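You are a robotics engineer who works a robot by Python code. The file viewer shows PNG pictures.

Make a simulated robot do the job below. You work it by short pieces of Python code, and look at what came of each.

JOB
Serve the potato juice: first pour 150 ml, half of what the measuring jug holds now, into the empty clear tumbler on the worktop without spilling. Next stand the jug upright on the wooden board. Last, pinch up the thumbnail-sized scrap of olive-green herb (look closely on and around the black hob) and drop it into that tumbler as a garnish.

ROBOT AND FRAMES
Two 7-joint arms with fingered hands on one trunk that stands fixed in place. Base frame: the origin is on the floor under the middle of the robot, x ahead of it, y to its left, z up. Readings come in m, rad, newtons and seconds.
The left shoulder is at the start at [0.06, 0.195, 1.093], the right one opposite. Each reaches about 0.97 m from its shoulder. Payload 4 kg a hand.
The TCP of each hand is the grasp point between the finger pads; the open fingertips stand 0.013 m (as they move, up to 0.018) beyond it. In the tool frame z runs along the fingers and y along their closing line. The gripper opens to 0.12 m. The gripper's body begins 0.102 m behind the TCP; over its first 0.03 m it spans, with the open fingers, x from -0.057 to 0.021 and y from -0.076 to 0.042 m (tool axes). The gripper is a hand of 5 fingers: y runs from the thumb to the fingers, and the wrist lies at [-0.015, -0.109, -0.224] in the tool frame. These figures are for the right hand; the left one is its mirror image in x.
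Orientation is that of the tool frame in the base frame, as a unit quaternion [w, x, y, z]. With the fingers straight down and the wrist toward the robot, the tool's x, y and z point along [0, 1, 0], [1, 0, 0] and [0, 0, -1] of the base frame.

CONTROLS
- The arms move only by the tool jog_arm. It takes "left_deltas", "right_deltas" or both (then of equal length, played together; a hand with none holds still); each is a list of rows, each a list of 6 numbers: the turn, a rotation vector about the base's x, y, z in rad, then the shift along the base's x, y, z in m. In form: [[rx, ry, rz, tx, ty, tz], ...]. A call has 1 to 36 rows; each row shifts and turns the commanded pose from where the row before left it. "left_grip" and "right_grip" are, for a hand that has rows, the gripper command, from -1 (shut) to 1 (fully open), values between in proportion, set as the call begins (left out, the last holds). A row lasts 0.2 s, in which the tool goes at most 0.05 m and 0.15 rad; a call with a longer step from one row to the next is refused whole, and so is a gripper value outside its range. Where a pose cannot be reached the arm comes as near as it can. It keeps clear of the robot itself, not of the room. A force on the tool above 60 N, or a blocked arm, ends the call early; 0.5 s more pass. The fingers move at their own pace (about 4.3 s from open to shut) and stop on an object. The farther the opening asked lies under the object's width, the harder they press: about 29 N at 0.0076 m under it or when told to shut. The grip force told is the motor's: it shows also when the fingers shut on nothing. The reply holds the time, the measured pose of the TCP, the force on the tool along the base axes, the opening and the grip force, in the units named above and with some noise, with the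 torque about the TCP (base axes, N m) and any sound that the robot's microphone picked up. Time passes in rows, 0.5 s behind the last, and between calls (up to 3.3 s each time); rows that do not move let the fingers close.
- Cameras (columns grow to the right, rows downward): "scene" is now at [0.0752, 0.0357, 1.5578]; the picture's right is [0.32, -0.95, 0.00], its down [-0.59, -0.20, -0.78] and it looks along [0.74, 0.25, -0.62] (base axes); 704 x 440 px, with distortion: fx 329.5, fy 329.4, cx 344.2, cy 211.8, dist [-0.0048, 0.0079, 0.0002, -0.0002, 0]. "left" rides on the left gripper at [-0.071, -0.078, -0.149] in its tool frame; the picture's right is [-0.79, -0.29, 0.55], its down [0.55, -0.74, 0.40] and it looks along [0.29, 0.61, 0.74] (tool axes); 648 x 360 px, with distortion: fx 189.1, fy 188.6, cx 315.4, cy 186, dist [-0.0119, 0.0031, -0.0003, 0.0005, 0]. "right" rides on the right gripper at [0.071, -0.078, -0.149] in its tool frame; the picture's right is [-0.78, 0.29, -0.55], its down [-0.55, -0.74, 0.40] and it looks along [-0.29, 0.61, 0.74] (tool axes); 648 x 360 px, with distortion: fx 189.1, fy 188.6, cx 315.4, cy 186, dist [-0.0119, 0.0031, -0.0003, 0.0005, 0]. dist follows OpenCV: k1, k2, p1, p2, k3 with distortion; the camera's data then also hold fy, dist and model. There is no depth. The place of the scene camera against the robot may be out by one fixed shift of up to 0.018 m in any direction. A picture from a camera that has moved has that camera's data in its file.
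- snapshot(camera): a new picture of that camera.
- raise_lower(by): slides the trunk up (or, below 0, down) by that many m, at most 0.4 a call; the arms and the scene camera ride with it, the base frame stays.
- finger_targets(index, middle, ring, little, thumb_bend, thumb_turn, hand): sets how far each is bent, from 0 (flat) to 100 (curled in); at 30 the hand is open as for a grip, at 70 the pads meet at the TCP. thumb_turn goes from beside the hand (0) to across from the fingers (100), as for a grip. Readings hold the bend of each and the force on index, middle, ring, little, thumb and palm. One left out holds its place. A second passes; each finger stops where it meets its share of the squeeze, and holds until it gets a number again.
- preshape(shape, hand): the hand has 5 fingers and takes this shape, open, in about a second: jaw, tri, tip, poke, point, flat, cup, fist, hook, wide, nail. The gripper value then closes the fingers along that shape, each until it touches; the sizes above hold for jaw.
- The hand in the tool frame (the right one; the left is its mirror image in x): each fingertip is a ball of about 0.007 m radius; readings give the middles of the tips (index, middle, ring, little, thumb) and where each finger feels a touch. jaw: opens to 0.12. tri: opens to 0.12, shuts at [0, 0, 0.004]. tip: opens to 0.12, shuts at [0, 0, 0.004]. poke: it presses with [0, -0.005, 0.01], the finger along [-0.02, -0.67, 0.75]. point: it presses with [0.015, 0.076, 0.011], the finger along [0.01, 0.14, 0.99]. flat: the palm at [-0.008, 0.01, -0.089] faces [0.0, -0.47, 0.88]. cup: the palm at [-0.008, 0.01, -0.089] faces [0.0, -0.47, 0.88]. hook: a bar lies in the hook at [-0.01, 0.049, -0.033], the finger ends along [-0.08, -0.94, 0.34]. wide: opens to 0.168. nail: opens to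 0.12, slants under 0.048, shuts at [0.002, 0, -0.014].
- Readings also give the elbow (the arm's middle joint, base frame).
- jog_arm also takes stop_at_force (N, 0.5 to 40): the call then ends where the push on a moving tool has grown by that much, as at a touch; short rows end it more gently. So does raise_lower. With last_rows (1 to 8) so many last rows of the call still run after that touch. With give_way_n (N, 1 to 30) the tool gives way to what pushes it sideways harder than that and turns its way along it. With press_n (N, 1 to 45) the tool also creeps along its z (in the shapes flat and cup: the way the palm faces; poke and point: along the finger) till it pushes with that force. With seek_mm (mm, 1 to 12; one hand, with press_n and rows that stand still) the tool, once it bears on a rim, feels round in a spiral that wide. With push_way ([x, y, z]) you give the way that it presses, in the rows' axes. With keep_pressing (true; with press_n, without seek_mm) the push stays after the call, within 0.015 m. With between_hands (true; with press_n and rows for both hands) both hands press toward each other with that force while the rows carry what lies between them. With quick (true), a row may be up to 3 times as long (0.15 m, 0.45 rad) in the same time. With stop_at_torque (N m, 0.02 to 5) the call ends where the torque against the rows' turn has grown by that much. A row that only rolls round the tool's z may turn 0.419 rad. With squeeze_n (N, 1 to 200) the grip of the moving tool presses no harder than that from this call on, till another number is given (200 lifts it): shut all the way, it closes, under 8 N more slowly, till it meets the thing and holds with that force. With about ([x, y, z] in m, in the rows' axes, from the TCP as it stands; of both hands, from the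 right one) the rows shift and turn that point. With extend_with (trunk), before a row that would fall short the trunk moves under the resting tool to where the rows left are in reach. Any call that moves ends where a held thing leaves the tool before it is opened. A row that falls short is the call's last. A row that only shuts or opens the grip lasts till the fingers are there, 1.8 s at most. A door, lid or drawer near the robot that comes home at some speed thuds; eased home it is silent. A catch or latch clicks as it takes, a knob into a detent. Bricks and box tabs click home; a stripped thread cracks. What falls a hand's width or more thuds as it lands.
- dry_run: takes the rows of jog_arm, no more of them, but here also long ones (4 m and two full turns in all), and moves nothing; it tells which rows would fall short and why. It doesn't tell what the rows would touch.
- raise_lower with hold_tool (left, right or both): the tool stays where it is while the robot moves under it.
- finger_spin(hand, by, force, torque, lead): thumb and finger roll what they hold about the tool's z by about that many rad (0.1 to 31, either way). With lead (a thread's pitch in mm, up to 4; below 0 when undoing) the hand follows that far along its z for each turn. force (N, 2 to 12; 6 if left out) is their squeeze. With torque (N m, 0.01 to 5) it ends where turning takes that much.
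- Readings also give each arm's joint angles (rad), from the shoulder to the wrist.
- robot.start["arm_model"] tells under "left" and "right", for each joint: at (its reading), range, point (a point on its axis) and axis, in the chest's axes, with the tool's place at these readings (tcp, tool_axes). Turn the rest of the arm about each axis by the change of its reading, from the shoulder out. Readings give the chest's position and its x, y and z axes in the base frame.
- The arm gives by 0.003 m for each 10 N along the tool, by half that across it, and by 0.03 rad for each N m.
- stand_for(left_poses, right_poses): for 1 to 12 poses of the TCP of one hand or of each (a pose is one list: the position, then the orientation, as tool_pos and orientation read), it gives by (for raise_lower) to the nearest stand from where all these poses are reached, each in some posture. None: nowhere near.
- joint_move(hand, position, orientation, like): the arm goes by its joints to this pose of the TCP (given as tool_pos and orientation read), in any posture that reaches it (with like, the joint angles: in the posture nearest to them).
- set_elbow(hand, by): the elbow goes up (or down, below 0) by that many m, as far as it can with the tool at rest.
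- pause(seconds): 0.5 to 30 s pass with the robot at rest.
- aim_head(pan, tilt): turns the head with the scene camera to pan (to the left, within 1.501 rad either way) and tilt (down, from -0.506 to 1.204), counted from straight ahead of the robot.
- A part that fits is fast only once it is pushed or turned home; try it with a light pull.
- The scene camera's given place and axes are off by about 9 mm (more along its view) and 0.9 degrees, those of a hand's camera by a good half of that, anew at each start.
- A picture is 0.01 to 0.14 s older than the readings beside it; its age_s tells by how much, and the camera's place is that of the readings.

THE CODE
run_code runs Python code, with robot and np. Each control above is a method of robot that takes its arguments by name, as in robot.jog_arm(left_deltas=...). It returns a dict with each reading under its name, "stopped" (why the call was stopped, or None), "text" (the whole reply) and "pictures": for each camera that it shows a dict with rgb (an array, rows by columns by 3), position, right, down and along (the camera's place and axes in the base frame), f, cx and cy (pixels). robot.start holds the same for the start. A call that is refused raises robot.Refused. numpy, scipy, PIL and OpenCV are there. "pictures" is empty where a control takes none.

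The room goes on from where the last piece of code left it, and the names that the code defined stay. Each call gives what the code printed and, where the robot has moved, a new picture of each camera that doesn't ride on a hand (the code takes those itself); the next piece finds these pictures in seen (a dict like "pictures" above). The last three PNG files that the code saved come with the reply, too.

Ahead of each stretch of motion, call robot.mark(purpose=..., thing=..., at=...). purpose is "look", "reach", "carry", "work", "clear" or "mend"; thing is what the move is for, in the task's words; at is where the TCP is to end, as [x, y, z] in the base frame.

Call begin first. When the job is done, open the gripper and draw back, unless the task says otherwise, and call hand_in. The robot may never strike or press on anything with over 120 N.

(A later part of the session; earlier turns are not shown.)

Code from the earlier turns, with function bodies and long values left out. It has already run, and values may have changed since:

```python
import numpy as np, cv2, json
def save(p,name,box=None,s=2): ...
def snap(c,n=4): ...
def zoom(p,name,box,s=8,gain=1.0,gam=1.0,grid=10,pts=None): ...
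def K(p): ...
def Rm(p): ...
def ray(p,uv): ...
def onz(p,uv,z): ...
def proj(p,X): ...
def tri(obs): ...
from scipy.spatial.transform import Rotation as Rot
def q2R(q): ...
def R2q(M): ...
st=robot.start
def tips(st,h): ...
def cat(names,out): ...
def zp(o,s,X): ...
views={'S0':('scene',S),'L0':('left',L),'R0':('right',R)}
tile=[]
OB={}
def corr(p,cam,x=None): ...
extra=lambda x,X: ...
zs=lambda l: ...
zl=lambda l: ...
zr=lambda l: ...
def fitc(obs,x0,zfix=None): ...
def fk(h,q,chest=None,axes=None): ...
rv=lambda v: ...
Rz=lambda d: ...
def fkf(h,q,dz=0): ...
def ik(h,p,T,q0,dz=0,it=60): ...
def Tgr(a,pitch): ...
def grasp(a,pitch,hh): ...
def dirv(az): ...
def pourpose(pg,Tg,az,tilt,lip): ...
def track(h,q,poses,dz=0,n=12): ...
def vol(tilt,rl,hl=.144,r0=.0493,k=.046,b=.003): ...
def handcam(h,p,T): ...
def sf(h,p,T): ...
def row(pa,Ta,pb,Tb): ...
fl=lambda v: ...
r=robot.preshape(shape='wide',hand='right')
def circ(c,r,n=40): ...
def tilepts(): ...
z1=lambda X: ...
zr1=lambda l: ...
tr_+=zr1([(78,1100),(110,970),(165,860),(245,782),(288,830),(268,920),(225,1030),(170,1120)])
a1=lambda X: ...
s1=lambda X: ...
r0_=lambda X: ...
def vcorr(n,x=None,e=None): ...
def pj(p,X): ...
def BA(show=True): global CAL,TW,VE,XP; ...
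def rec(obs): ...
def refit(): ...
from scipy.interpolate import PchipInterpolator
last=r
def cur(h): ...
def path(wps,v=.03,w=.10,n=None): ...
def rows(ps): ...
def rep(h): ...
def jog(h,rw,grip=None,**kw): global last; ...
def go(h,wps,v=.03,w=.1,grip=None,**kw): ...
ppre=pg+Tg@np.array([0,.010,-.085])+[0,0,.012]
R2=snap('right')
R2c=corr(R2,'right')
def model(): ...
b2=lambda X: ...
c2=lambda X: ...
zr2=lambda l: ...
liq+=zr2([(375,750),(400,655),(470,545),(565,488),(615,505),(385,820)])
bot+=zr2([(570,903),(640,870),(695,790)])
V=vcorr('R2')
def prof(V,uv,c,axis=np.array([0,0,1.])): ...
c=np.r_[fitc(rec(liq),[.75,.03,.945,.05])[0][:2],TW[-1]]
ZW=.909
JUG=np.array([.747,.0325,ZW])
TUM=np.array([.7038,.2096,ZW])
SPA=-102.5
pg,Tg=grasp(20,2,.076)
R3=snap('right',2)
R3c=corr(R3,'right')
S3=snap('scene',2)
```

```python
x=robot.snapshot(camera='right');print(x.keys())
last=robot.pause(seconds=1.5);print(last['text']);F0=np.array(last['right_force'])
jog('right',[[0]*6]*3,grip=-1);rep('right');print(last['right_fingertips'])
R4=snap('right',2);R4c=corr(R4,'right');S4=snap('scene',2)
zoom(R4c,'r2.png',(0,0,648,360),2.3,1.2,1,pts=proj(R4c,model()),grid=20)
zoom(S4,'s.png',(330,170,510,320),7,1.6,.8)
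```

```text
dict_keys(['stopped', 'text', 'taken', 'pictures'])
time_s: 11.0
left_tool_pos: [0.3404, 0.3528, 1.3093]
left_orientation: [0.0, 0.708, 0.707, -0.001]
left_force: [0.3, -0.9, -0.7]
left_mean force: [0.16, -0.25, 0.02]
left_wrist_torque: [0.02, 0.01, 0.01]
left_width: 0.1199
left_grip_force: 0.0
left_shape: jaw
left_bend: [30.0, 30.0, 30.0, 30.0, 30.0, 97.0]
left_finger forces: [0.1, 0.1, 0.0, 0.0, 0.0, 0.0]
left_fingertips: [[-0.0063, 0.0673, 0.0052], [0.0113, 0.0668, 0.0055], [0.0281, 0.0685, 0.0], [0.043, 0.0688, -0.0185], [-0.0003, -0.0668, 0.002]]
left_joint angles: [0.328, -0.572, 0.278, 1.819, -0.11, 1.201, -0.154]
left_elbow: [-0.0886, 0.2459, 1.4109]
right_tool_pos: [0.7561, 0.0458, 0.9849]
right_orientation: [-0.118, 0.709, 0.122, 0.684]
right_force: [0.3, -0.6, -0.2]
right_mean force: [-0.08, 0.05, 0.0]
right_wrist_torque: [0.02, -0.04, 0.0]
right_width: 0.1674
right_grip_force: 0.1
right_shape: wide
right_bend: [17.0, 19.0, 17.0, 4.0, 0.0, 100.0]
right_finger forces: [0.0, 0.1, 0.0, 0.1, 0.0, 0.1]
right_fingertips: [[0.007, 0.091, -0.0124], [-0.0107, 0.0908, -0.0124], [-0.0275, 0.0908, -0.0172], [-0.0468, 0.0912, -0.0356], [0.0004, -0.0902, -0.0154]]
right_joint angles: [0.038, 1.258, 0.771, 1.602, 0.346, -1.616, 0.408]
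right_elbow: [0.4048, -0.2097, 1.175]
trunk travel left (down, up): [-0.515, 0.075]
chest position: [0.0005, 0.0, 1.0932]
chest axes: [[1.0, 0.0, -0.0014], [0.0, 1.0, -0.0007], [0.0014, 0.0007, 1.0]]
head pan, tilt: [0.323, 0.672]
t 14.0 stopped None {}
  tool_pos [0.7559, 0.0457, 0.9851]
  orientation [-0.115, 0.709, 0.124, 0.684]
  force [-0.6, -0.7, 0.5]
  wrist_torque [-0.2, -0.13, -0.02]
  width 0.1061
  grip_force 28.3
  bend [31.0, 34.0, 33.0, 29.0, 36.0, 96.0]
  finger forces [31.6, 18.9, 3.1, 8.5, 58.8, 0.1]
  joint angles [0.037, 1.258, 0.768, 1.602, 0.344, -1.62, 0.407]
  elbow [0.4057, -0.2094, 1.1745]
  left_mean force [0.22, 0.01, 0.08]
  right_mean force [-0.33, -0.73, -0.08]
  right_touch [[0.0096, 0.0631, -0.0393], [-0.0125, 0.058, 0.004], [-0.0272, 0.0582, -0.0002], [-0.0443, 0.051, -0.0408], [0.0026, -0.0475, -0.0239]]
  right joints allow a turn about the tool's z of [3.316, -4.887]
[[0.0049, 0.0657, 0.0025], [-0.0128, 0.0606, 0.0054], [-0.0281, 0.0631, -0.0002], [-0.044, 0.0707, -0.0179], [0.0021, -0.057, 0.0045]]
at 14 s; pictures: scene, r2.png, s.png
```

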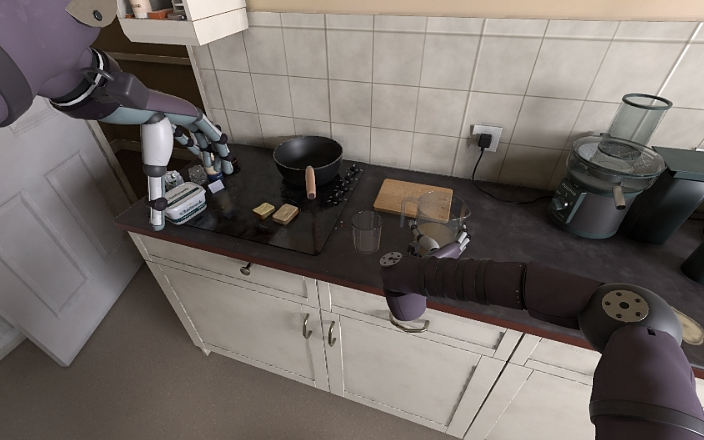

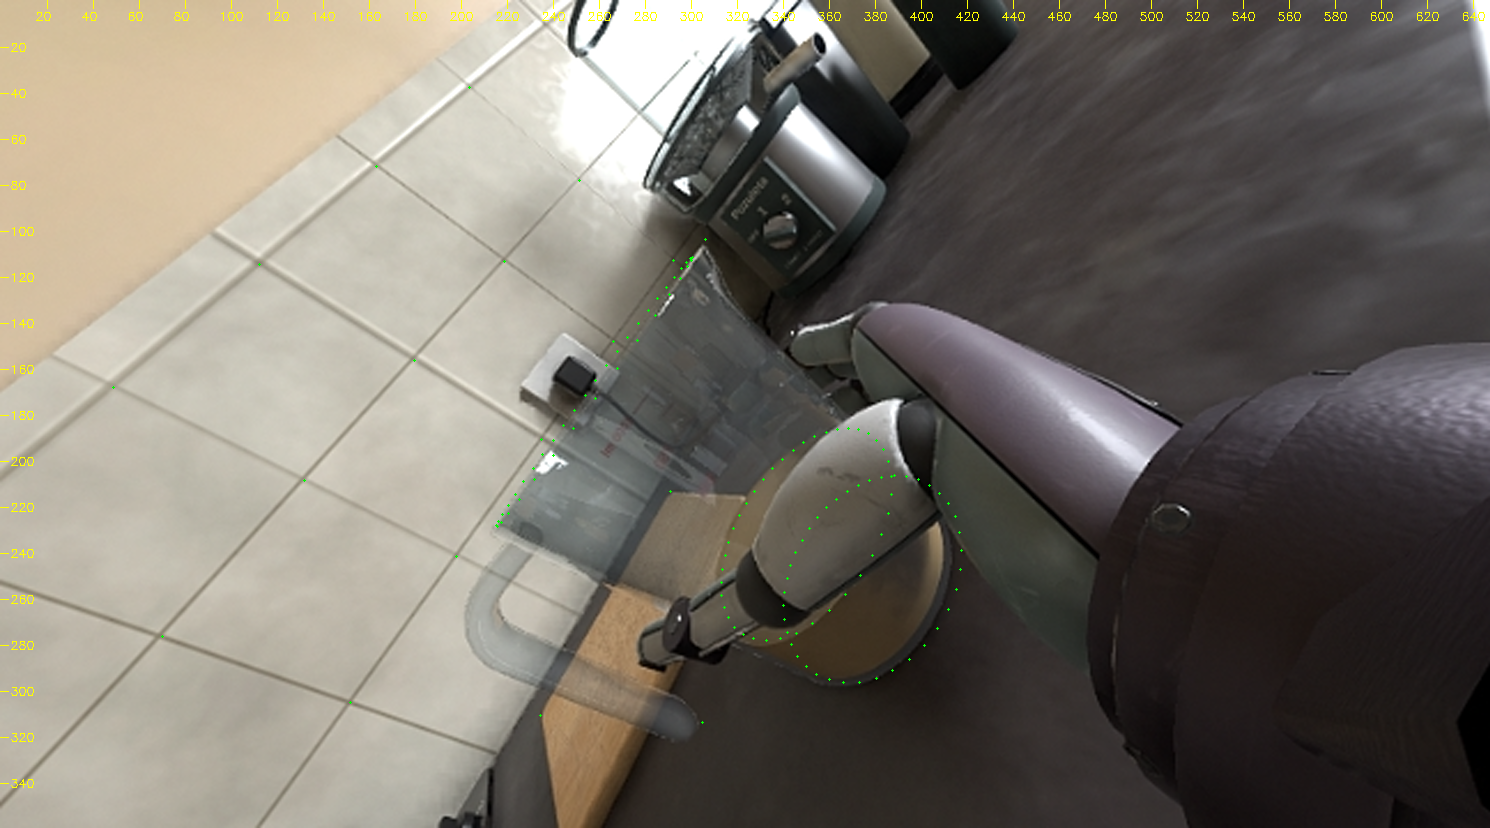

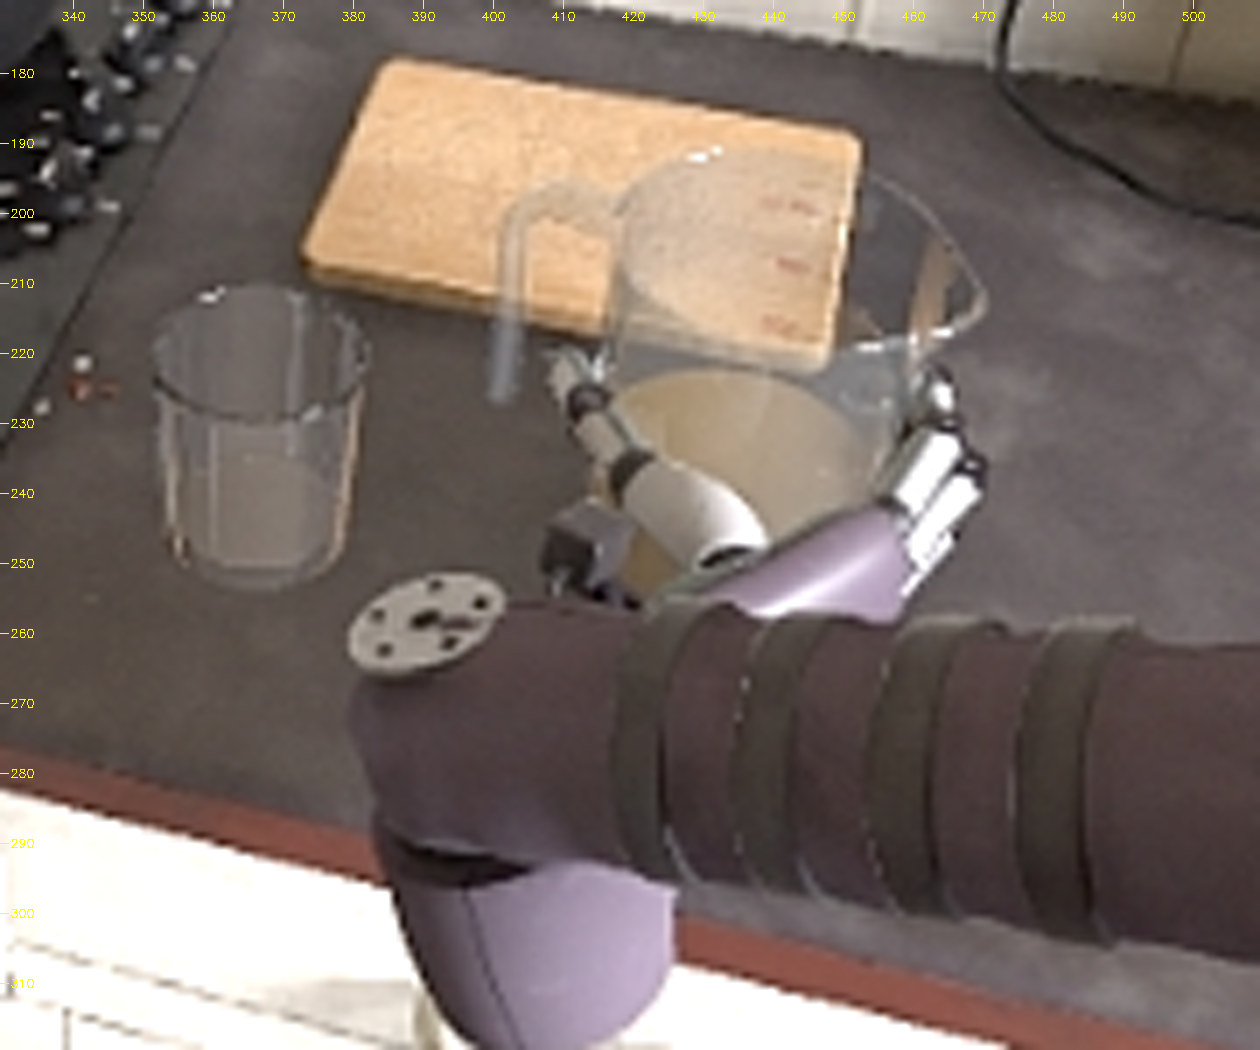

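```python
S4c=corr(S4,'scene');L4=snap('left');L4c=corr(L4,'left')
sp,e=tri([(S4c,zp((330,170),7,(986,303))),(R4c,b2((704,246)))]);print(sp,e)
sp_,e=tri([(corr(S3,'scene'),zp((330,170),7,(997,315))),(R3c,b2((709,236)))]);print(sp_,e)
pG,TG=cur('right')
JUG2=JUG+(sp-sp_)*[1,1,0];lip0=XP['spout']+(sp-sp_)*[1,1,0]
LIPt=TG.T@(lip0-pG);JCt=TG.T@(JUG2-pG);print(LIPt,JCt)
def pp(az,tilt,lip):
    T=rv(np.radians(tilt)*dirv(az+90))@Rz(az-SPA)@TG
    return lip-T@LIPt,T
JP=np.vstack([circ(JUG2+[0,0,h],.0505+.052*h) for h in np.linspace(0,.145,12)]+[lip0+(JUG2+dirv(SPA)*.056+[0,0,.11]-lip0)*s for s in np.linspace(0,1,8)]+[JUG2-dirv(SPA)*.1+[0,0,h] for h in np.linspace(.028,.14,12)])
JPt=(JP-pG)@TG
HP=np.array([[x,y,z] for x in(.016,-.02,-.053) for y,z in [(.074,.01),(.081,-.011),(.08,-.04),(.062,-.07),(.042,-.1),(0,-.125),(-.03,-.15)]]+[[0,-.065,.01],[0,-.06,-.02],[0,-.053,-.06],[.085,-.085,-.14],[.085,-.065,-.14]])
def tumclear(p,T,pts):
    X=p+pts@T.T-TUM;dr=np.maximum(np.linalg.norm(X[:,:2],axis=1)-.040,0);dz=np.maximum(X[:,2]-.092,0);return np.hypot(dr,dz).min()
def panclear(p,T,pts):
    X=p+pts@T.T-[.72,.371,1.03];u=np.array([.93,.36,0]);t=np.clip(X@u,0,.2);return np.linalg.norm(X-np.outer(t,u),axis=1).min()-.017
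az=-38;lip=TUM+[0,0,.112]-dirv(az)*.015
def jp(base,az,tilt=0):
    T=rv(np.radians(tilt)*dirv(az+90))@Rz(az-SPA)@TG
    return np.array(base)-T@JCt,T
wps=[jp(JUG2+[-.005,0,.035],SPA),jp([.66,.07,ZW+.075],-82),jp([.60,.19,ZW+.08],-52),pp(az,25,lip+[0,0,.05]-dirv(az)*.025)]
ps=path([cur('right')]+wps,.02,.08);print(len(ps))
for p,T in ps+[pp(az,35,lip+[0,0,.025]-dirv(az)*.015),pp(az,45,lip+[0,0,.008]-dirv(az)*.005),pp(az,52,lip),pp(az,65,lip)]: print(p,round(tumclear(p,T,JPt),3),round(tumclear(p,T,HP),3),round(panclear(p,T,np.vstack([JPt,HP])),3))
print(robot.dry_run(right_deltas=rows(ps))['text'])
```

```text
[ 0.7351 -0.0362  1.0541] [array([0.4, 0.8]), array([-2.2,  0.6])]
[ 0.7305 -0.0394  1.0541] [array([0.3, 0.5]), array([-1.3,  0.4])]
[ 0.067   0.0693 -0.0485] [-0.0764  0.0074 -0.0045]
24
[0.7559 0.0457 0.9851] 0.063 0.067 0.227
[0.7557 0.0457 0.9925] 0.063 0.067 0.226
[0.7541 0.0457 1.0066] 0.062 0.067 0.226
[0.7501 0.0457 1.0219] 0.059 0.068 0.225
[0.7397 0.048  1.0327] 0.049 0.067 0.22
[0.7225 0.0532 1.0423] 0.033 0.067 0.212
[0.7019 0.0604 1.0502] 0.02 0.07 0.205
[0.6814 0.069  1.0561] 0.02 0.078 0.2
[0.6643 0.0782 1.0596] 0.029 0.086 0.198
[0.6518 0.0884 1.061 ] 0.04 0.093 0.197
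[0.6393 0.1024 1.0622] 0.043 0.1 0.195
[0.6272 0.1192 1.0631] 0.035 0.091 0.193
[0.6161 0.1377 1.0639] 0.027 0.068 0.193
[0.6067 0.1571 1.0645] 0.022 0.047 0.18
[0.5996 0.1762 1.0649] 0.018 0.028 0.166
[0.5956 0.194  1.0651] 0.015 0.015 0.152
[0.5945 0.21   1.0648] 0.014 0.011 0.139
[0.5936 0.2257 1.0633] 0.016 0.007 0.126
[0.593  0.2411 1.0608] 0.02 0.001 0.114
[0.5924 0.2563 1.0573] 0.028 0.008 0.103
[0.592  0.2713 1.0531] 0.035 0.014 0.093
[0.5918 0.286  1.0483] 0.042 0.017 0.082
[0.5917 0.2956 1.045 ] 0.045 0.026 0.074
[0.5917 0.3004 1.0432] 0.047 0.027 0.07
[0.597  0.2962 1.0367] 0.034 0.016 0.068
[0.6049 0.2901 1.0386] 0.019 0.013 0.066
[0.6104 0.2858 1.0436] 0.014 0.013 0.066
[0.6165 0.281  1.0667] 0.02 0.02 0.069
every row is in reach
right fingertips at the last pose, as now bent (base frame): [[0.656, 0.299, 1.025], [0.646, 0.305, 1.011], [0.641, 0.303, 0.995], [0.64, 0.289, 0.974], [0.54, 0.307, 1.066]]
at 14 s; pictures: scene
```

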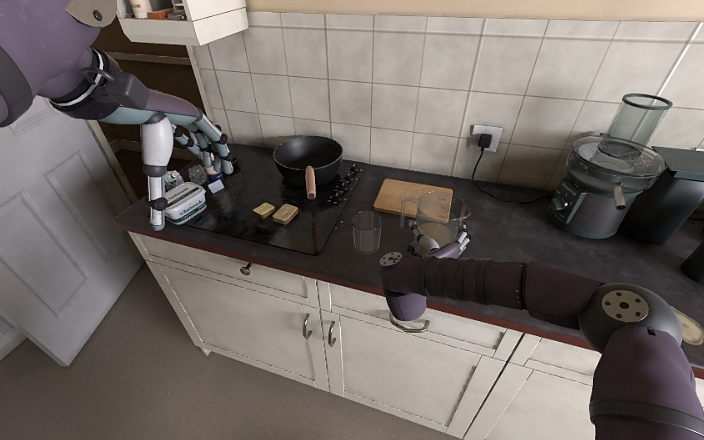

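```python
wps=[jp(JUG2+[-.004,0,.05],SPA),jp([.685,.085,ZW+.122],-84),jp([.615,.21,ZW+.125],-52,8),pp(az,38,lip+[0,0,.045]-dirv(az)*.012)]
ps=path([cur('right')]+wps,.018,.07);print(len(ps))
cl=np.array([[tumclear(p,T,JPt),tumclear(p,T,HP),panclear(p,T,np.vstack([JPt,HP]))] for p,T in ps]).min(0);print(cl)
d=robot.dry_run(right_deltas=rows(ps))['text'];print(d)
if cl.min()>.025 and 'every row' in d:
    robot.mark(purpose='carry',thing='measuring jug to the tumbler',at=fl(ps[-1][0]))
    jog('right',rows(ps));rep('right');print(ps[-1][0])
    last=robot.pause(seconds=3);print(last['right_mean force'],last['right_wrist_torque'])
    R5=snap('right');R5c=corr(R5,'right');S5=snap('scene');L5=snap('left')
    def jm():
        p,T=cur('right');return np.vstack([p+JPt[440:]@T.T,p+JPt[:40]@T.T,circ(TUM+[0,0,.0905],.0395),circ(TUM,.0353),XP['w1'],XP['w2'],XP['red']])
    zoom(R5c,'r2.png',(0,0,648,360),2.3,1.3,.9,pts=proj(R5c,jm()),grid=20)
    zoom(S5,'s.png',(270,150,450,300),7,1.6,.8,pts=proj(corr(S5,'scene'),jm()))
    zoom(L5,'l.png',(300,80,480,230),7,1.6,.8,pts=proj(corr(L5,'left'),jm()))
```

```text
29
[0.0244 0.0157 0.0703]
every row is in reach
right fingertips at the last pose, as now bent (base frame): [[0.659, 0.296, 1.033], [0.647, 0.304, 1.022], [0.64, 0.305, 1.007], [0.635, 0.293, 0.985], [0.553, 0.297, 1.094]]
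at 14 s; pictures: scene
```

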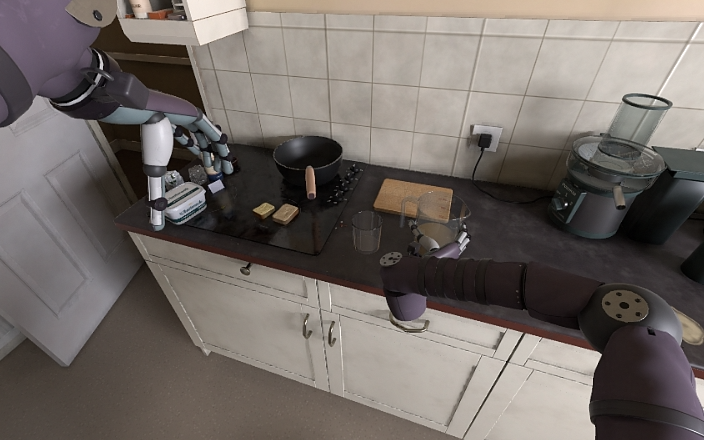

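```python
wps=[jp(JUG2+[-.004,0,.055],SPA),jp([.68,.085,ZW+.13],-84),jp([.60,.22,ZW+.13],-52,8),pp(az,38,lip+[0,0,.05]-dirv(az)*.02)]
ps=path([cur('right')]+wps,.018,.07);print(len(ps))
cl=np.array([[tumclear(p,T,JPt),tumclear(p,T,HP),panclear(p,T,np.vstack([JPt,HP]))] for p,T in ps]).min(0);print(cl)
d=robot.dry_run(right_deltas=rows(ps))['text'];print(d)
def jm():
    p,T=cur('right');return np.vstack([p+JPt[440:]@T.T,p+JPt[:40]@T.T,circ(TUM+[0,0,.0905],.0395),circ(TUM,.0353),XP['w1'],XP['w2'],XP['red']])
if cl.min()>.018 and 'every row' in d:
    robot.mark(purpose='carry',thing='measuring jug to the tumbler',at=fl(ps[-1][0]))
    jog('right',rows(ps));rep('right');print(ps[-1][0])
    last=robot.pause(seconds=3);print(last['right_mean force'],last['right_wrist_torque'])
    R5=snap('right');R5c=corr(R5,'right');S5=snap('scene');L5=snap('left')
    zoom(R5c,'r2.png',(0,0,648,360),2.3,1.3,.9,pts=proj(R5c,jm()),grid=20)
    zoom(S5,'s.png',(270,150,450,300),7,1.6,.8,pts=proj(corr(S5,'scene'),jm()))
    zoom(L5,'l.png',(300,80,480,230),7,1.6,.8,pts=proj(corr(L5,'left'),jm()))
```

```text
30
[0.0357 0.026  0.0708]
every row is in reach
right fingertips at the last pose, as now bent (base frame): [[0.652, 0.301, 1.037], [0.64, 0.309, 1.027], [0.633, 0.31, 1.012], [0.628, 0.298, 0.99], [0.546, 0.302, 1.099]]
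t 20.4 stopped None {}
  tool_pos [0.5921, 0.3001, 1.0665]
  orientation [0.67, -0.544, -0.235, -0.448]
  force [-0.6, -0.9, -4.3]
  wrist_torque [0.01, -0.03, 0.01]
  width 0.1074
  grip_force 29.3
  bend [31.0, 34.0, 33.0, 28.0, 35.0, 98.0]
  finger forces [30.4, 18.9, 3.5, 4.8, 54.3, 0.1]
  joint angles [0.192, 1.328, 1.138, 1.833, 0.098, -0.695, 0.745]
  elbow [0.4078, -0.2491, 1.1433]
  right_touch [[0.0082, 0.0633, -0.0378], [-0.0108, 0.058, 0.0039], [-0.028, 0.0591, -0.0004], [-0.044, 0.0531, -0.0418], [0.0013, -0.0479, -0.024]]
  right joints allow a turn about the tool's z of [3.142, -5.061]
[0.5928 0.2995 1.0674]
[-0.18, 0.01, -4.57] [0.0, -0.11, -0.03]
at 23 s; pictures: scene, r2.png, s.png, l.png
```

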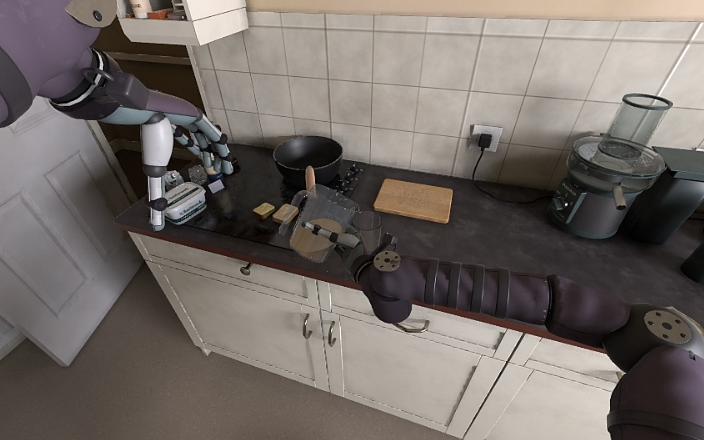

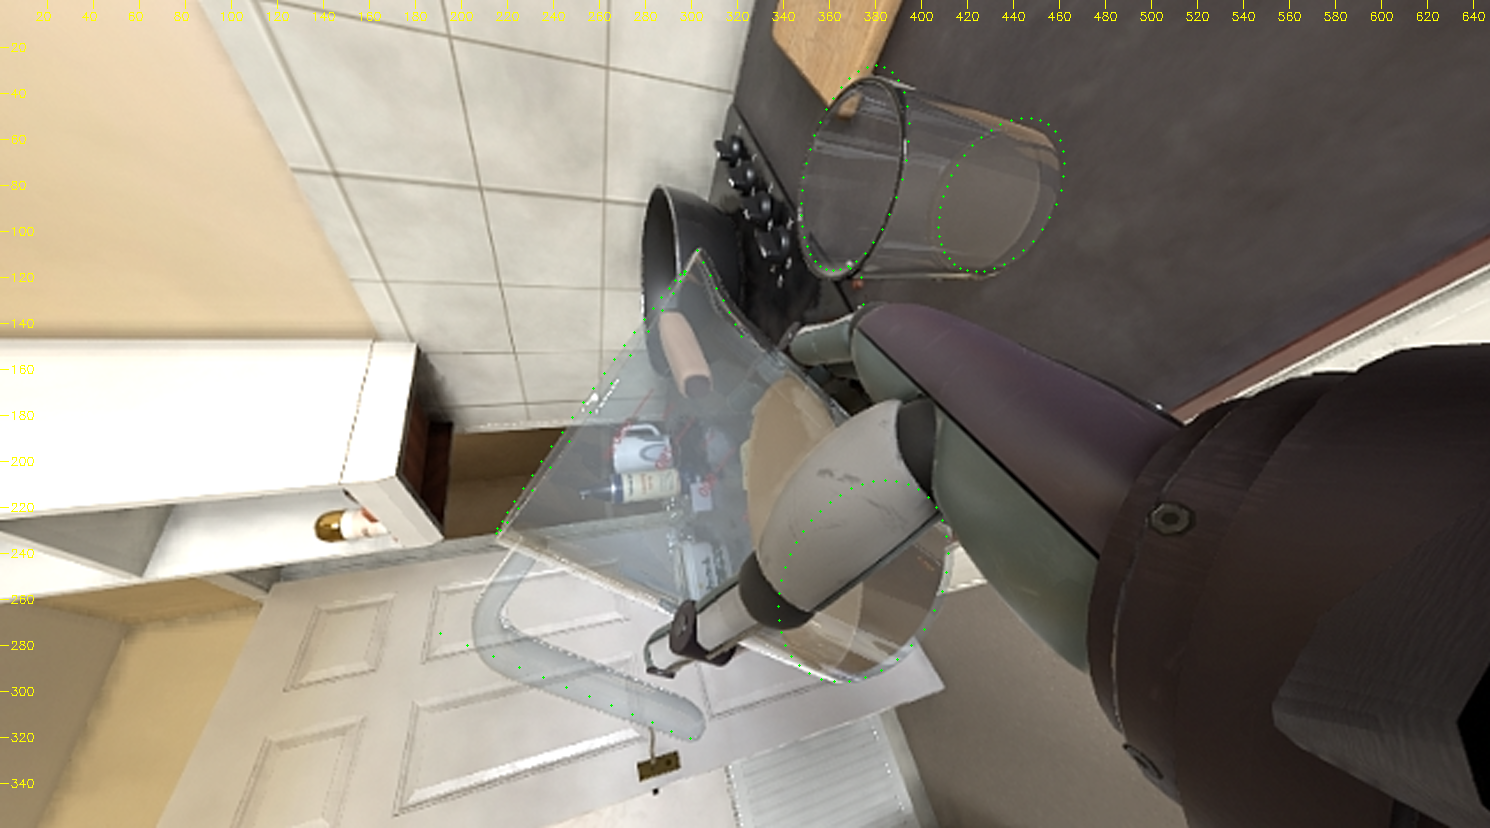

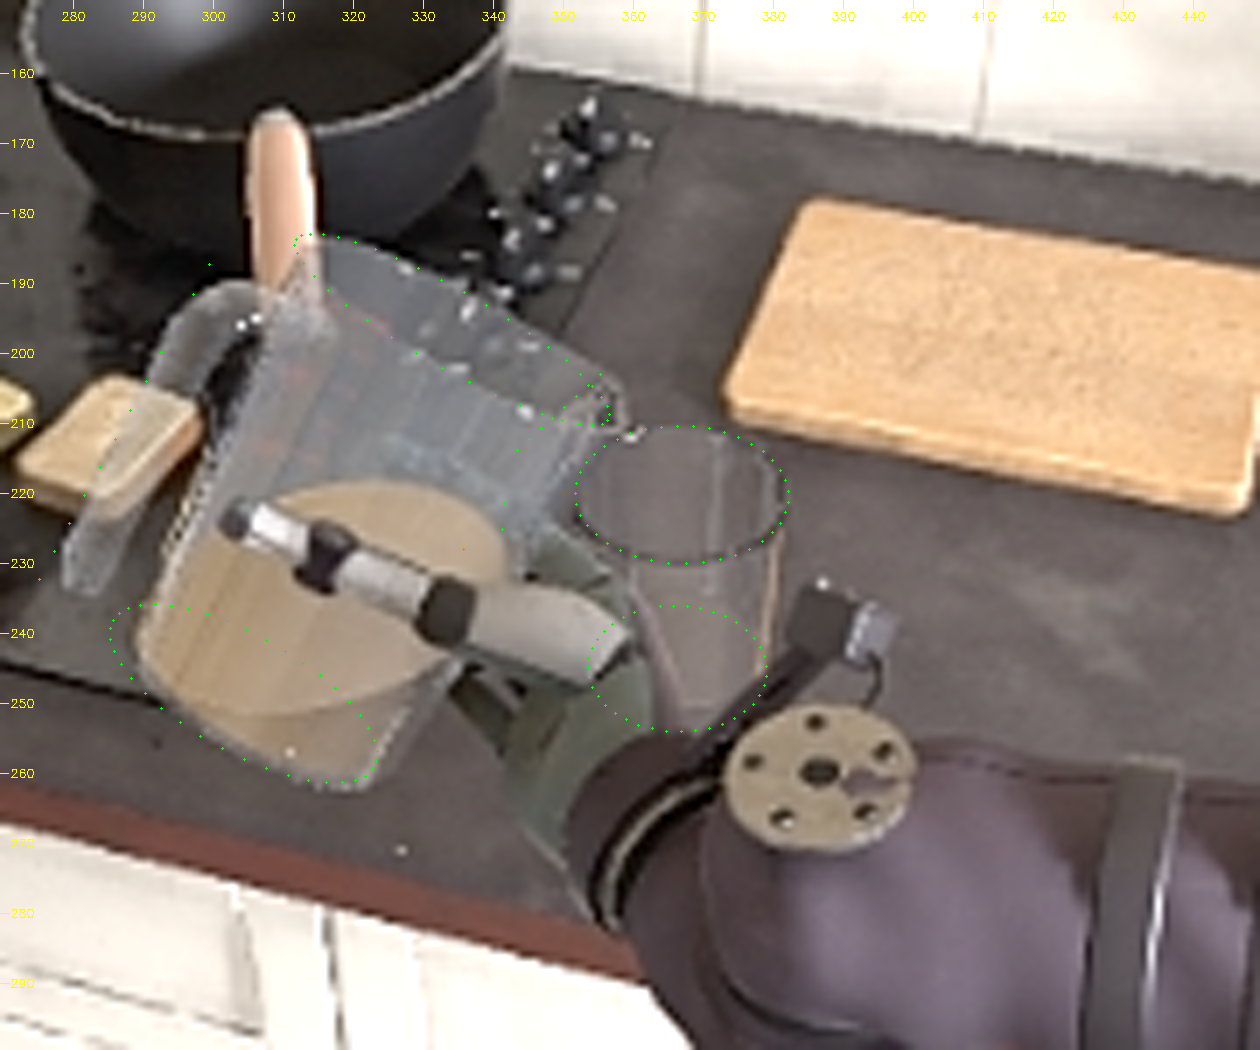

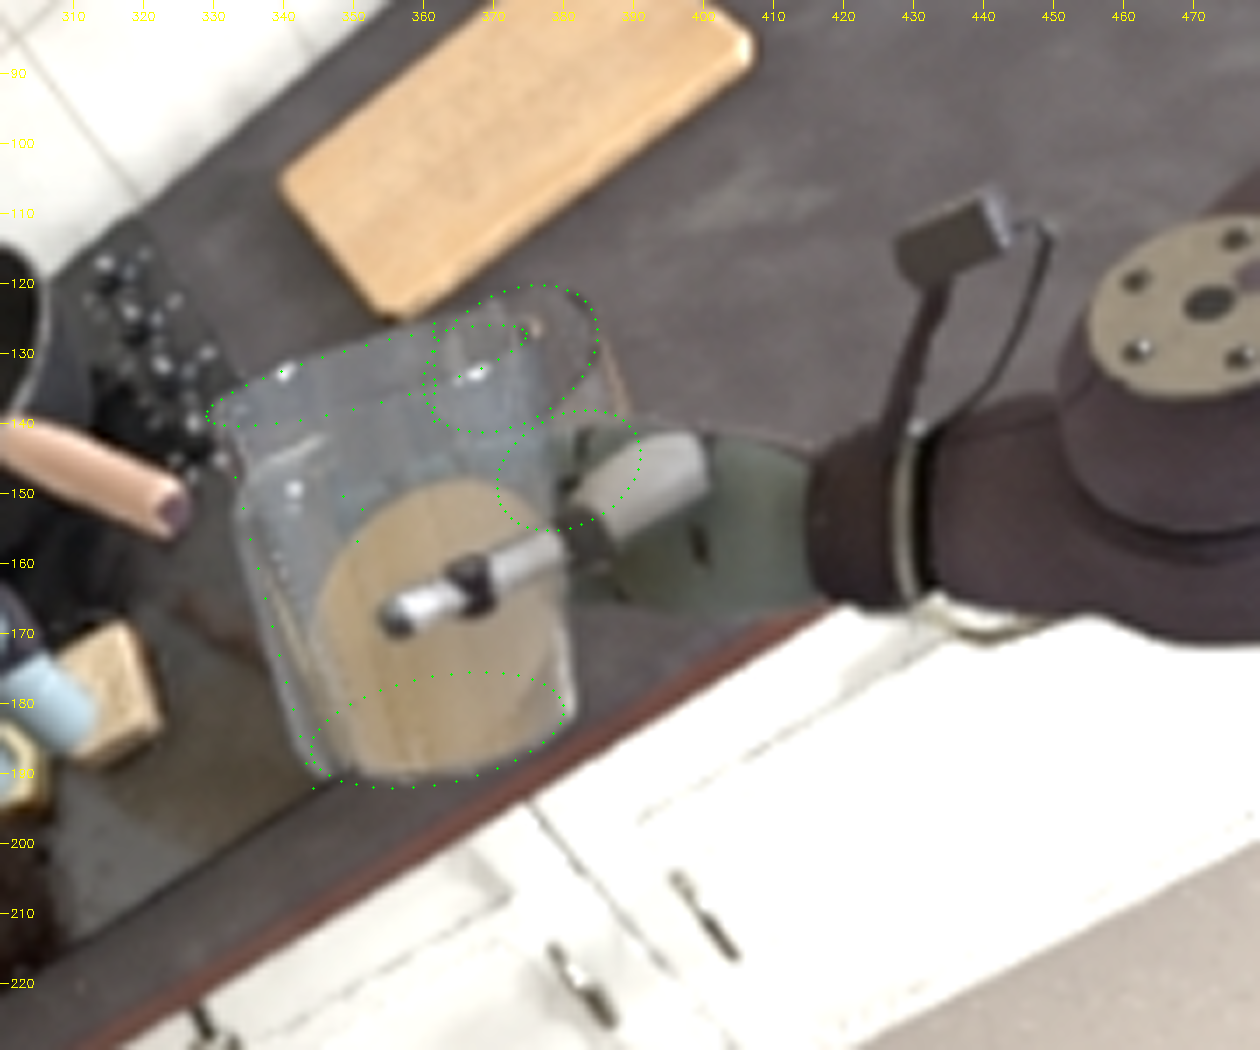

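```python
R5=snap('right',10);R5c=corr(R5,'right');W0=4.57
zoom(R5c,'r.png',(325,15,475,135),9,2.0,.9)
zoom(R5c,'r2.png',(190,95,430,335),5,1.4,1)
```

```text
at 23 s; pictures: r.png, r2.png
```

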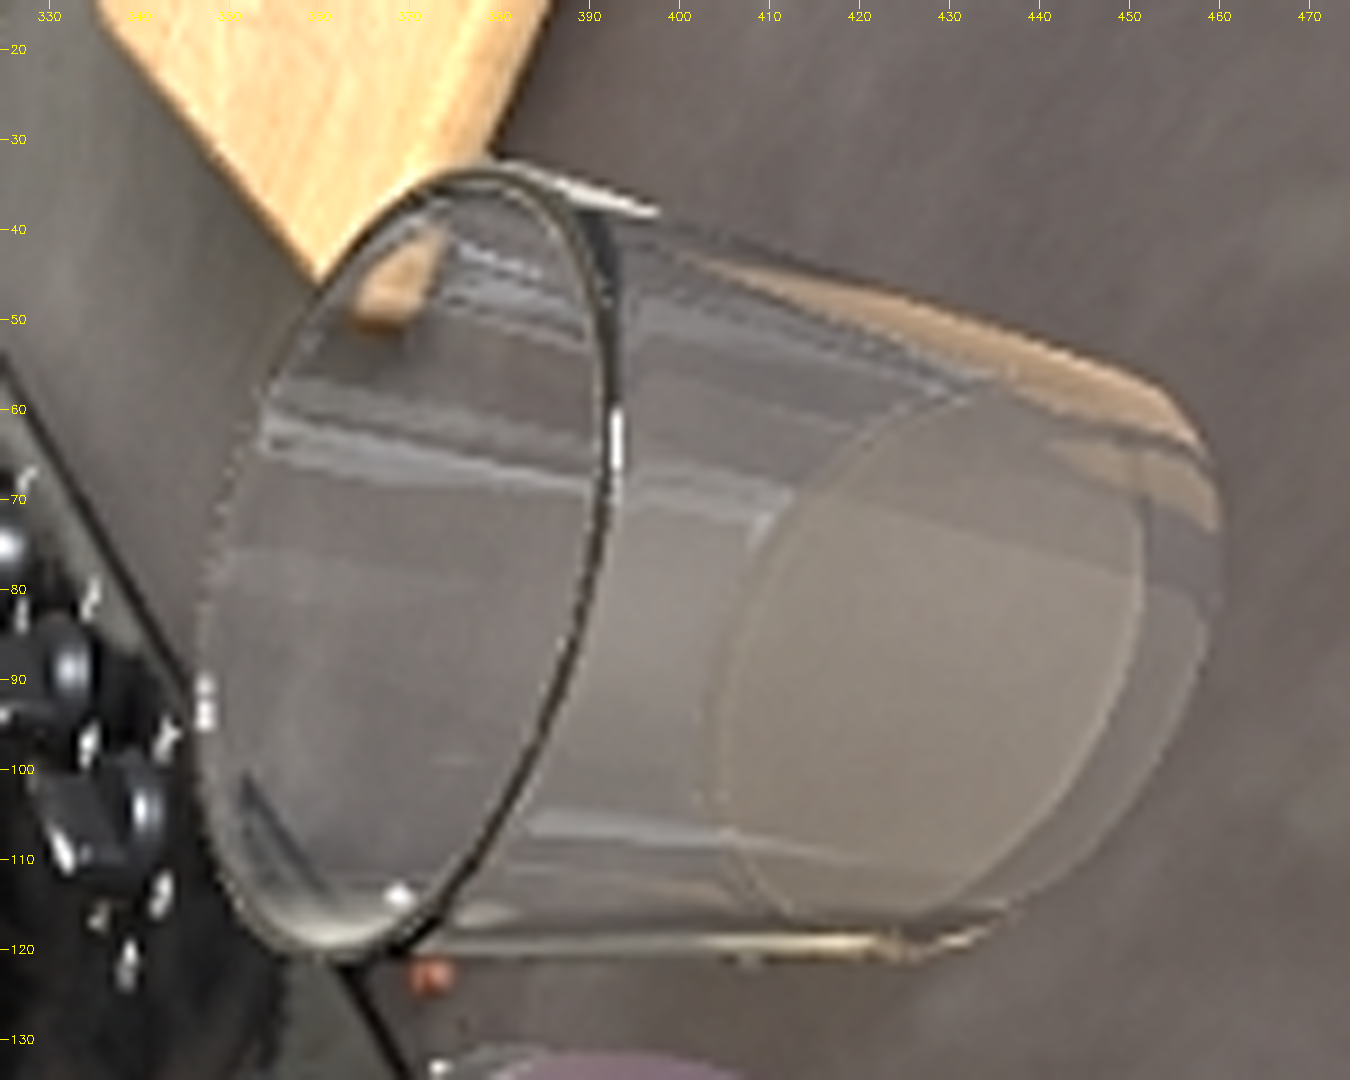

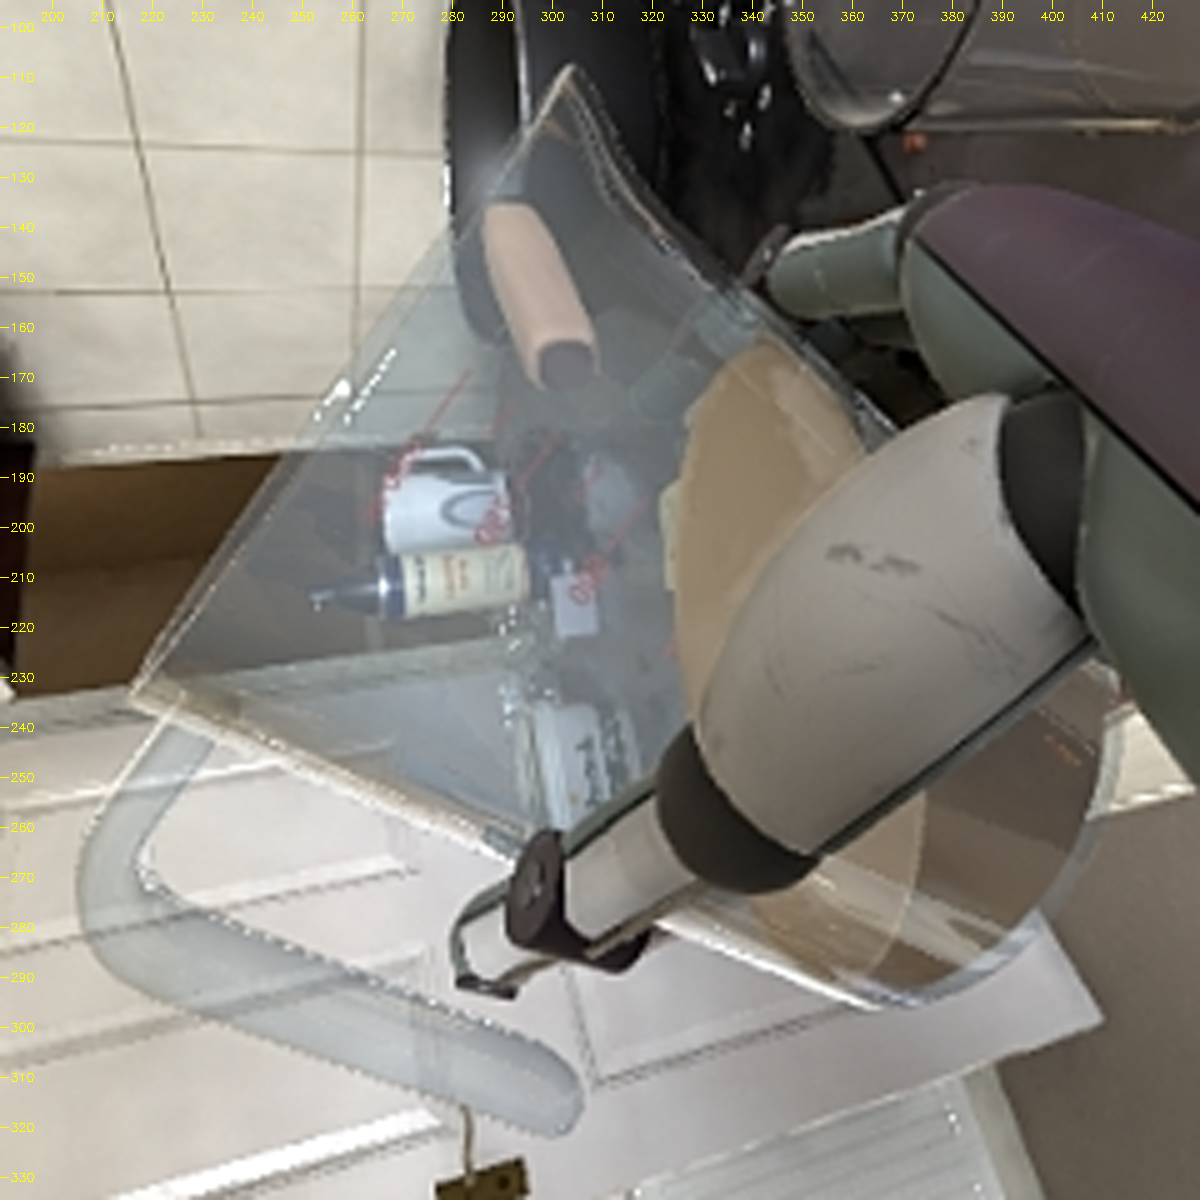

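```python
views['R5']=('right',R5)
d5=lambda X:zp((325,15),9,X);e5=lambda X:zp((190,95),5,X)
OB['red'].append(('R5',d5((431,975)),.5));OB['w2'].append(('R5',d5((438,1070)),.7))
tp=tilepts()
for X in [(608,68),(452,41),(606,198),(478,185),(604,287),(497,283),(602,353),(514,353)]:
    uv=b2(X);k=min(tp,key=lambda k:np.linalg.norm(proj(R5c,tp[k])[0]-uv));print(k,proj(R5c,tp[k])[0]-uv);tile.append(('R5',*k,uv))
print(proj(R5c,XP['w2']),proj(R5c,XP['red']),d5((438,1070)),d5((431,975)))
o=BA(False);V5=vcorr('R5')
z5=lambda l:[(R5c,d5(X)) for X in l]
rim5=z5([(475,165),(400,195),(320,290),(255,410),(205,570),(192,710),(212,860),(260,945),(330,968),(410,945),(480,865),(560,705),(612,520),(622,380),(600,250),(545,182)])
bot5=z5([(1160,388),(1205,460),(1224,560),(1205,670),(1150,780),(1070,870),(990,930)])
flo5=z5([(1143,480),(1145,570),(1125,680),(1070,790),(990,880),(790,912),(735,820),(720,720),(745,590),(810,490),(900,420)])
print('rim all',*fitc(rec(tr_+rim5),[.70,.21,1.0,.04]))
zr_=fitc(rec(tr_+rim5),[.70,.21,1.0,.04])[0][2]
for dz in(-.003,0,.003):
    print(dz,'rim5',fitc(rec(rim5),[.70,.21,1.0,.04],zr_+dz)[0],'bot',fitc(rec(bot5),[.70,.21,1.0,.04],TW[-1]+dz)[0],'floor',fitc(rec(flo5),[.70,.21,1.0,.04],TW[-1]+.008+dz)[0])
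c=np.r_[fitc(rec(rim5),[.70,.21,1.0,.04],zr_)[0][:2],TW[-1]]
for X in [(520,160),(700,228),(900,287),(1100,360),(450,955),(700,957),(880,960)]:print(X,prof(V5,d5(X),c))
S5c,L5c=corr(S5,'scene'),corr(L5,'left')
p,T=cur('right')
sp,e=tri([(V5,e5((572,64))),(S5c,zp((270,150),7,(626,428))),(L5c,zp((300,80),7,(540,322)))]);print(sp,e,p+T@LIPt)
print('hend',tri([(V5,e5((578,1118))),(S5c,zp((270,150),7,(78,593))),(L5c,zp((300,80),7,(325,778)))]),p+T@TG.T@(XP['hend']+JUG2-JUG-pG))
```

```text
(4, 0) [ 0.1207 -1.9066]
(4, 1) [-0.37   -3.8934]
(3, 0) [-0.3452 -0.1736]
(3, 1) [1.8444 0.0616]
(2, 0) [-0.3196 -0.2362]
(2, 1) [ 2.2295 -0.111 ]
(1, 0) [-0.0224 -1.3137]
(1, 1) [ 0.907  -0.9697]
[[374.6032 131.4595]] [[373.8116 119.7718]] (373.1666666666667, 133.38888888888889) (372.3888888888889, 122.83333333333333)
rms 0.7463499467188076 5.025133758994665
[[ 0.0055  0.016  -0.0183 -0.0104  0.0049 -0.0018]
 [-0.0064  0.0013  0.001   0.001  -0.0027 -0.0065]
 [ 0.0022 -0.0097 -0.0083 -0.0003  0.0042 -0.0116]]
[ 1.1283  0.0041  0.9206  0.7693  0.6174  0.4664  0.3163  0.1646  0.016
 -0.1361 -0.2878  1.0595  1.2111  1.3608  0.9111] 0.0018570368123343559
{'S0': array([-0.    , -0.0001, -0.0001, -0.0001,  0.0001,  0.0001]), 'L0': array([-0.0001, -0.0004, -0.0001,  0.    , -0.0001,  0.0001]), 'R0': array([ 0.0013, -0.0001, -0.0003,  0.0004,  0.0001, -0.0003]), 'R1': array([-0.0006,  0.0003,  0.0003,  0.0002,  0.0003, -0.0003]), 'S1': array([ 0.0004,  0.0003,  0.0001,  0.0001, -0.0001, -0.0001]), 'R2': array([ 0.0008,  0.0001,  0.0011, -0.0003,  0.0005,  0.0001]), 'R5': array([-0.0018,  0.0005, -0.0008,  0.    , -0.0005, -0.0001])}
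rim all [0.7009 0.2097 1.0015 0.0398] [-0.4 -0.2  0.8  0.6 -1.1 -0.9 -1.7 -0.8  0.3 -1.6 -0.1 -0.2 -1.6 -2.9
 -2.1  0.8 -1.4 -0.9 -0.  -1.6  0.6 -1.7 -1.9 -0.1  0.4 -1.  -0.2  0.2
  2.2  0.1  1.   2.6 -0.2  0.2 -0.4  0.3  1.5  1.3  1.4  1.7  1.2  2.1
  1.1  0.2  0.6  0.8  0.9  0.1]
-0.003 rim5 [0.7049 0.2125 4.7177 0.0416] bot [0.7027 0.2104 1.     0.0356] floor [ 0.703   0.2097 -5.1962  0.0326]
0 rim5 [0.7006 0.2105 1.     0.0406] bot [0.7002 0.2093 1.     0.0351] floor [0.7004 0.2085 1.     0.0322]
0.003 rim5 [0.6962 0.2084 1.     0.0396] bot [0.6977 0.2081 1.019  0.0346] floor [0.6978 0.2074 0.9976 0.0317]
(520, 160) [0.0412 0.0894]
(700, 228) [0.0394 0.065 ]
(900, 287) [0.0387 0.0357]
(1100, 360) [0.0366 0.0015]
(450, 955) [0.0378 0.0714]
(700, 957) [0.0361 0.0309]
(880, 960) [ 0.035  -0.0015]
[0.6327 0.206  1.0834] [array([0.6, 6.9]), array([2.1, 0.8]), array([-1.1, -0.7])] [0.6755 0.2322 1.0702]
hend (array([0.5132, 0.3525, 1.0795]), [array([-0.5, -1.7]), array([-1.3, -0.3]), array([ 1.2, -0.2])]) [0.5162 0.3529 1.082 ]
at 23 s; pictures: none, as the robot has not moved
```

```python
S5=snap('scene',8);L5=snap('left',8);S5c,L5c=corr(S5,'scene'),corr(L5,'left')
zoom(S5c,'a.png',(325,180,390,235),12,2,.9,pts=proj(S5c,p+T@LIPt));zoom(L5c,'b.png',(335,105,400,160),12,2,.9,pts=proj(L5c,p+T@LIPt));cat(['a.png','b.png'],'c1.png')
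zoom(V5,'r.png',(100,0,330,190),5,1,1.5,pts=proj(V5,list(tp.values())))
```

```text
Traceback (most recent call last):
  File "code29", line 4, in <module>
    zoom(V5,'r.png',(100,0,330,190),5,1,1.5,pts=proj(V5,list(tp.values())))
    ~~~~^^^^^^^^^^^^^^^^^^^^^^^^^^^^^^^^^^^^^^^^^^^^^^^^^^^^^^^^^^^^^^^^^^^
  File "code2", line 24, in zoom
    cv2.circle(a,(int(round((q[0]-x0+.5)*s)),int(round((q[1]-y0+.5)*s))),1,(0,255,0),-1)
    ~~~~~~~~~~^^^^^^^^^^^^^^^^^^^^^^^^^^^^^^^^^^^^^^^^^^^^^^^^^^^^^^^^^^^^^^^^^^^^^^^^^^
cv2.error: OpenCV(4.12.0) :-1: error: (-5:Bad argument) in function 'circle'
> Overload resolution failed:
>  - Can't parse 'center'. Sequence item with index 0 has a wrong type
>  - Can't parse 'center'. Sequence item with index 0 has a wrong type
at 23 s; pictures: a.png, b.png, c1.png
```

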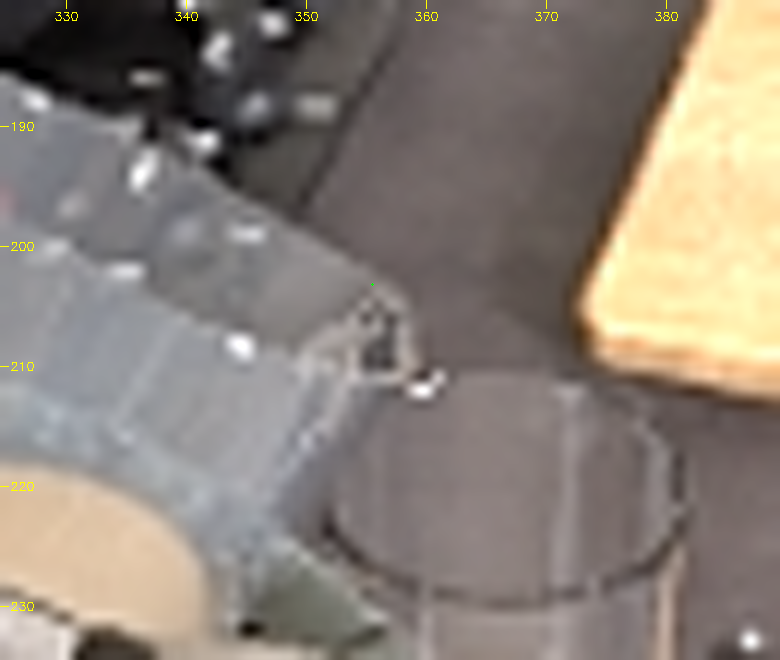

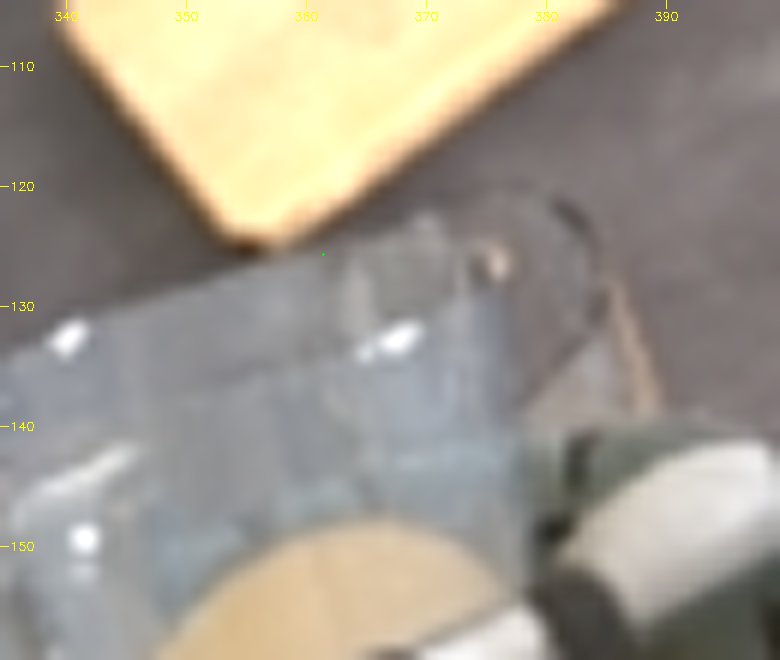

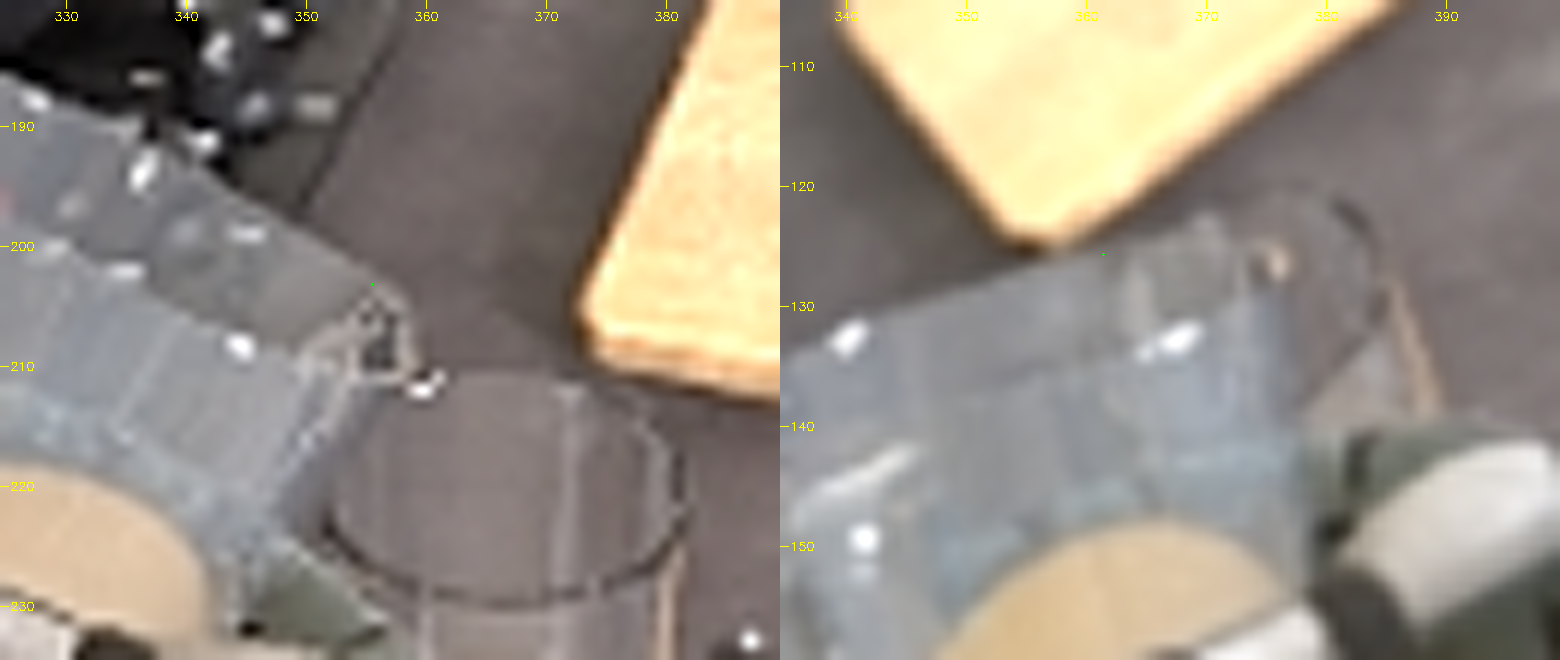

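```python
def vis(p,X):
    X=np.atleast_2d(X);X=X[(X-p['position'])@p['along']>.02];u=pj(p,X);return u[np.abs(u).max(1)<2000]
zoom(V5,'r.png',(100,0,330,190),5,1,1.5,pts=vis(V5,np.array(list(tp.values()))))
```

```text
at 23 s; pictures: r.png
```

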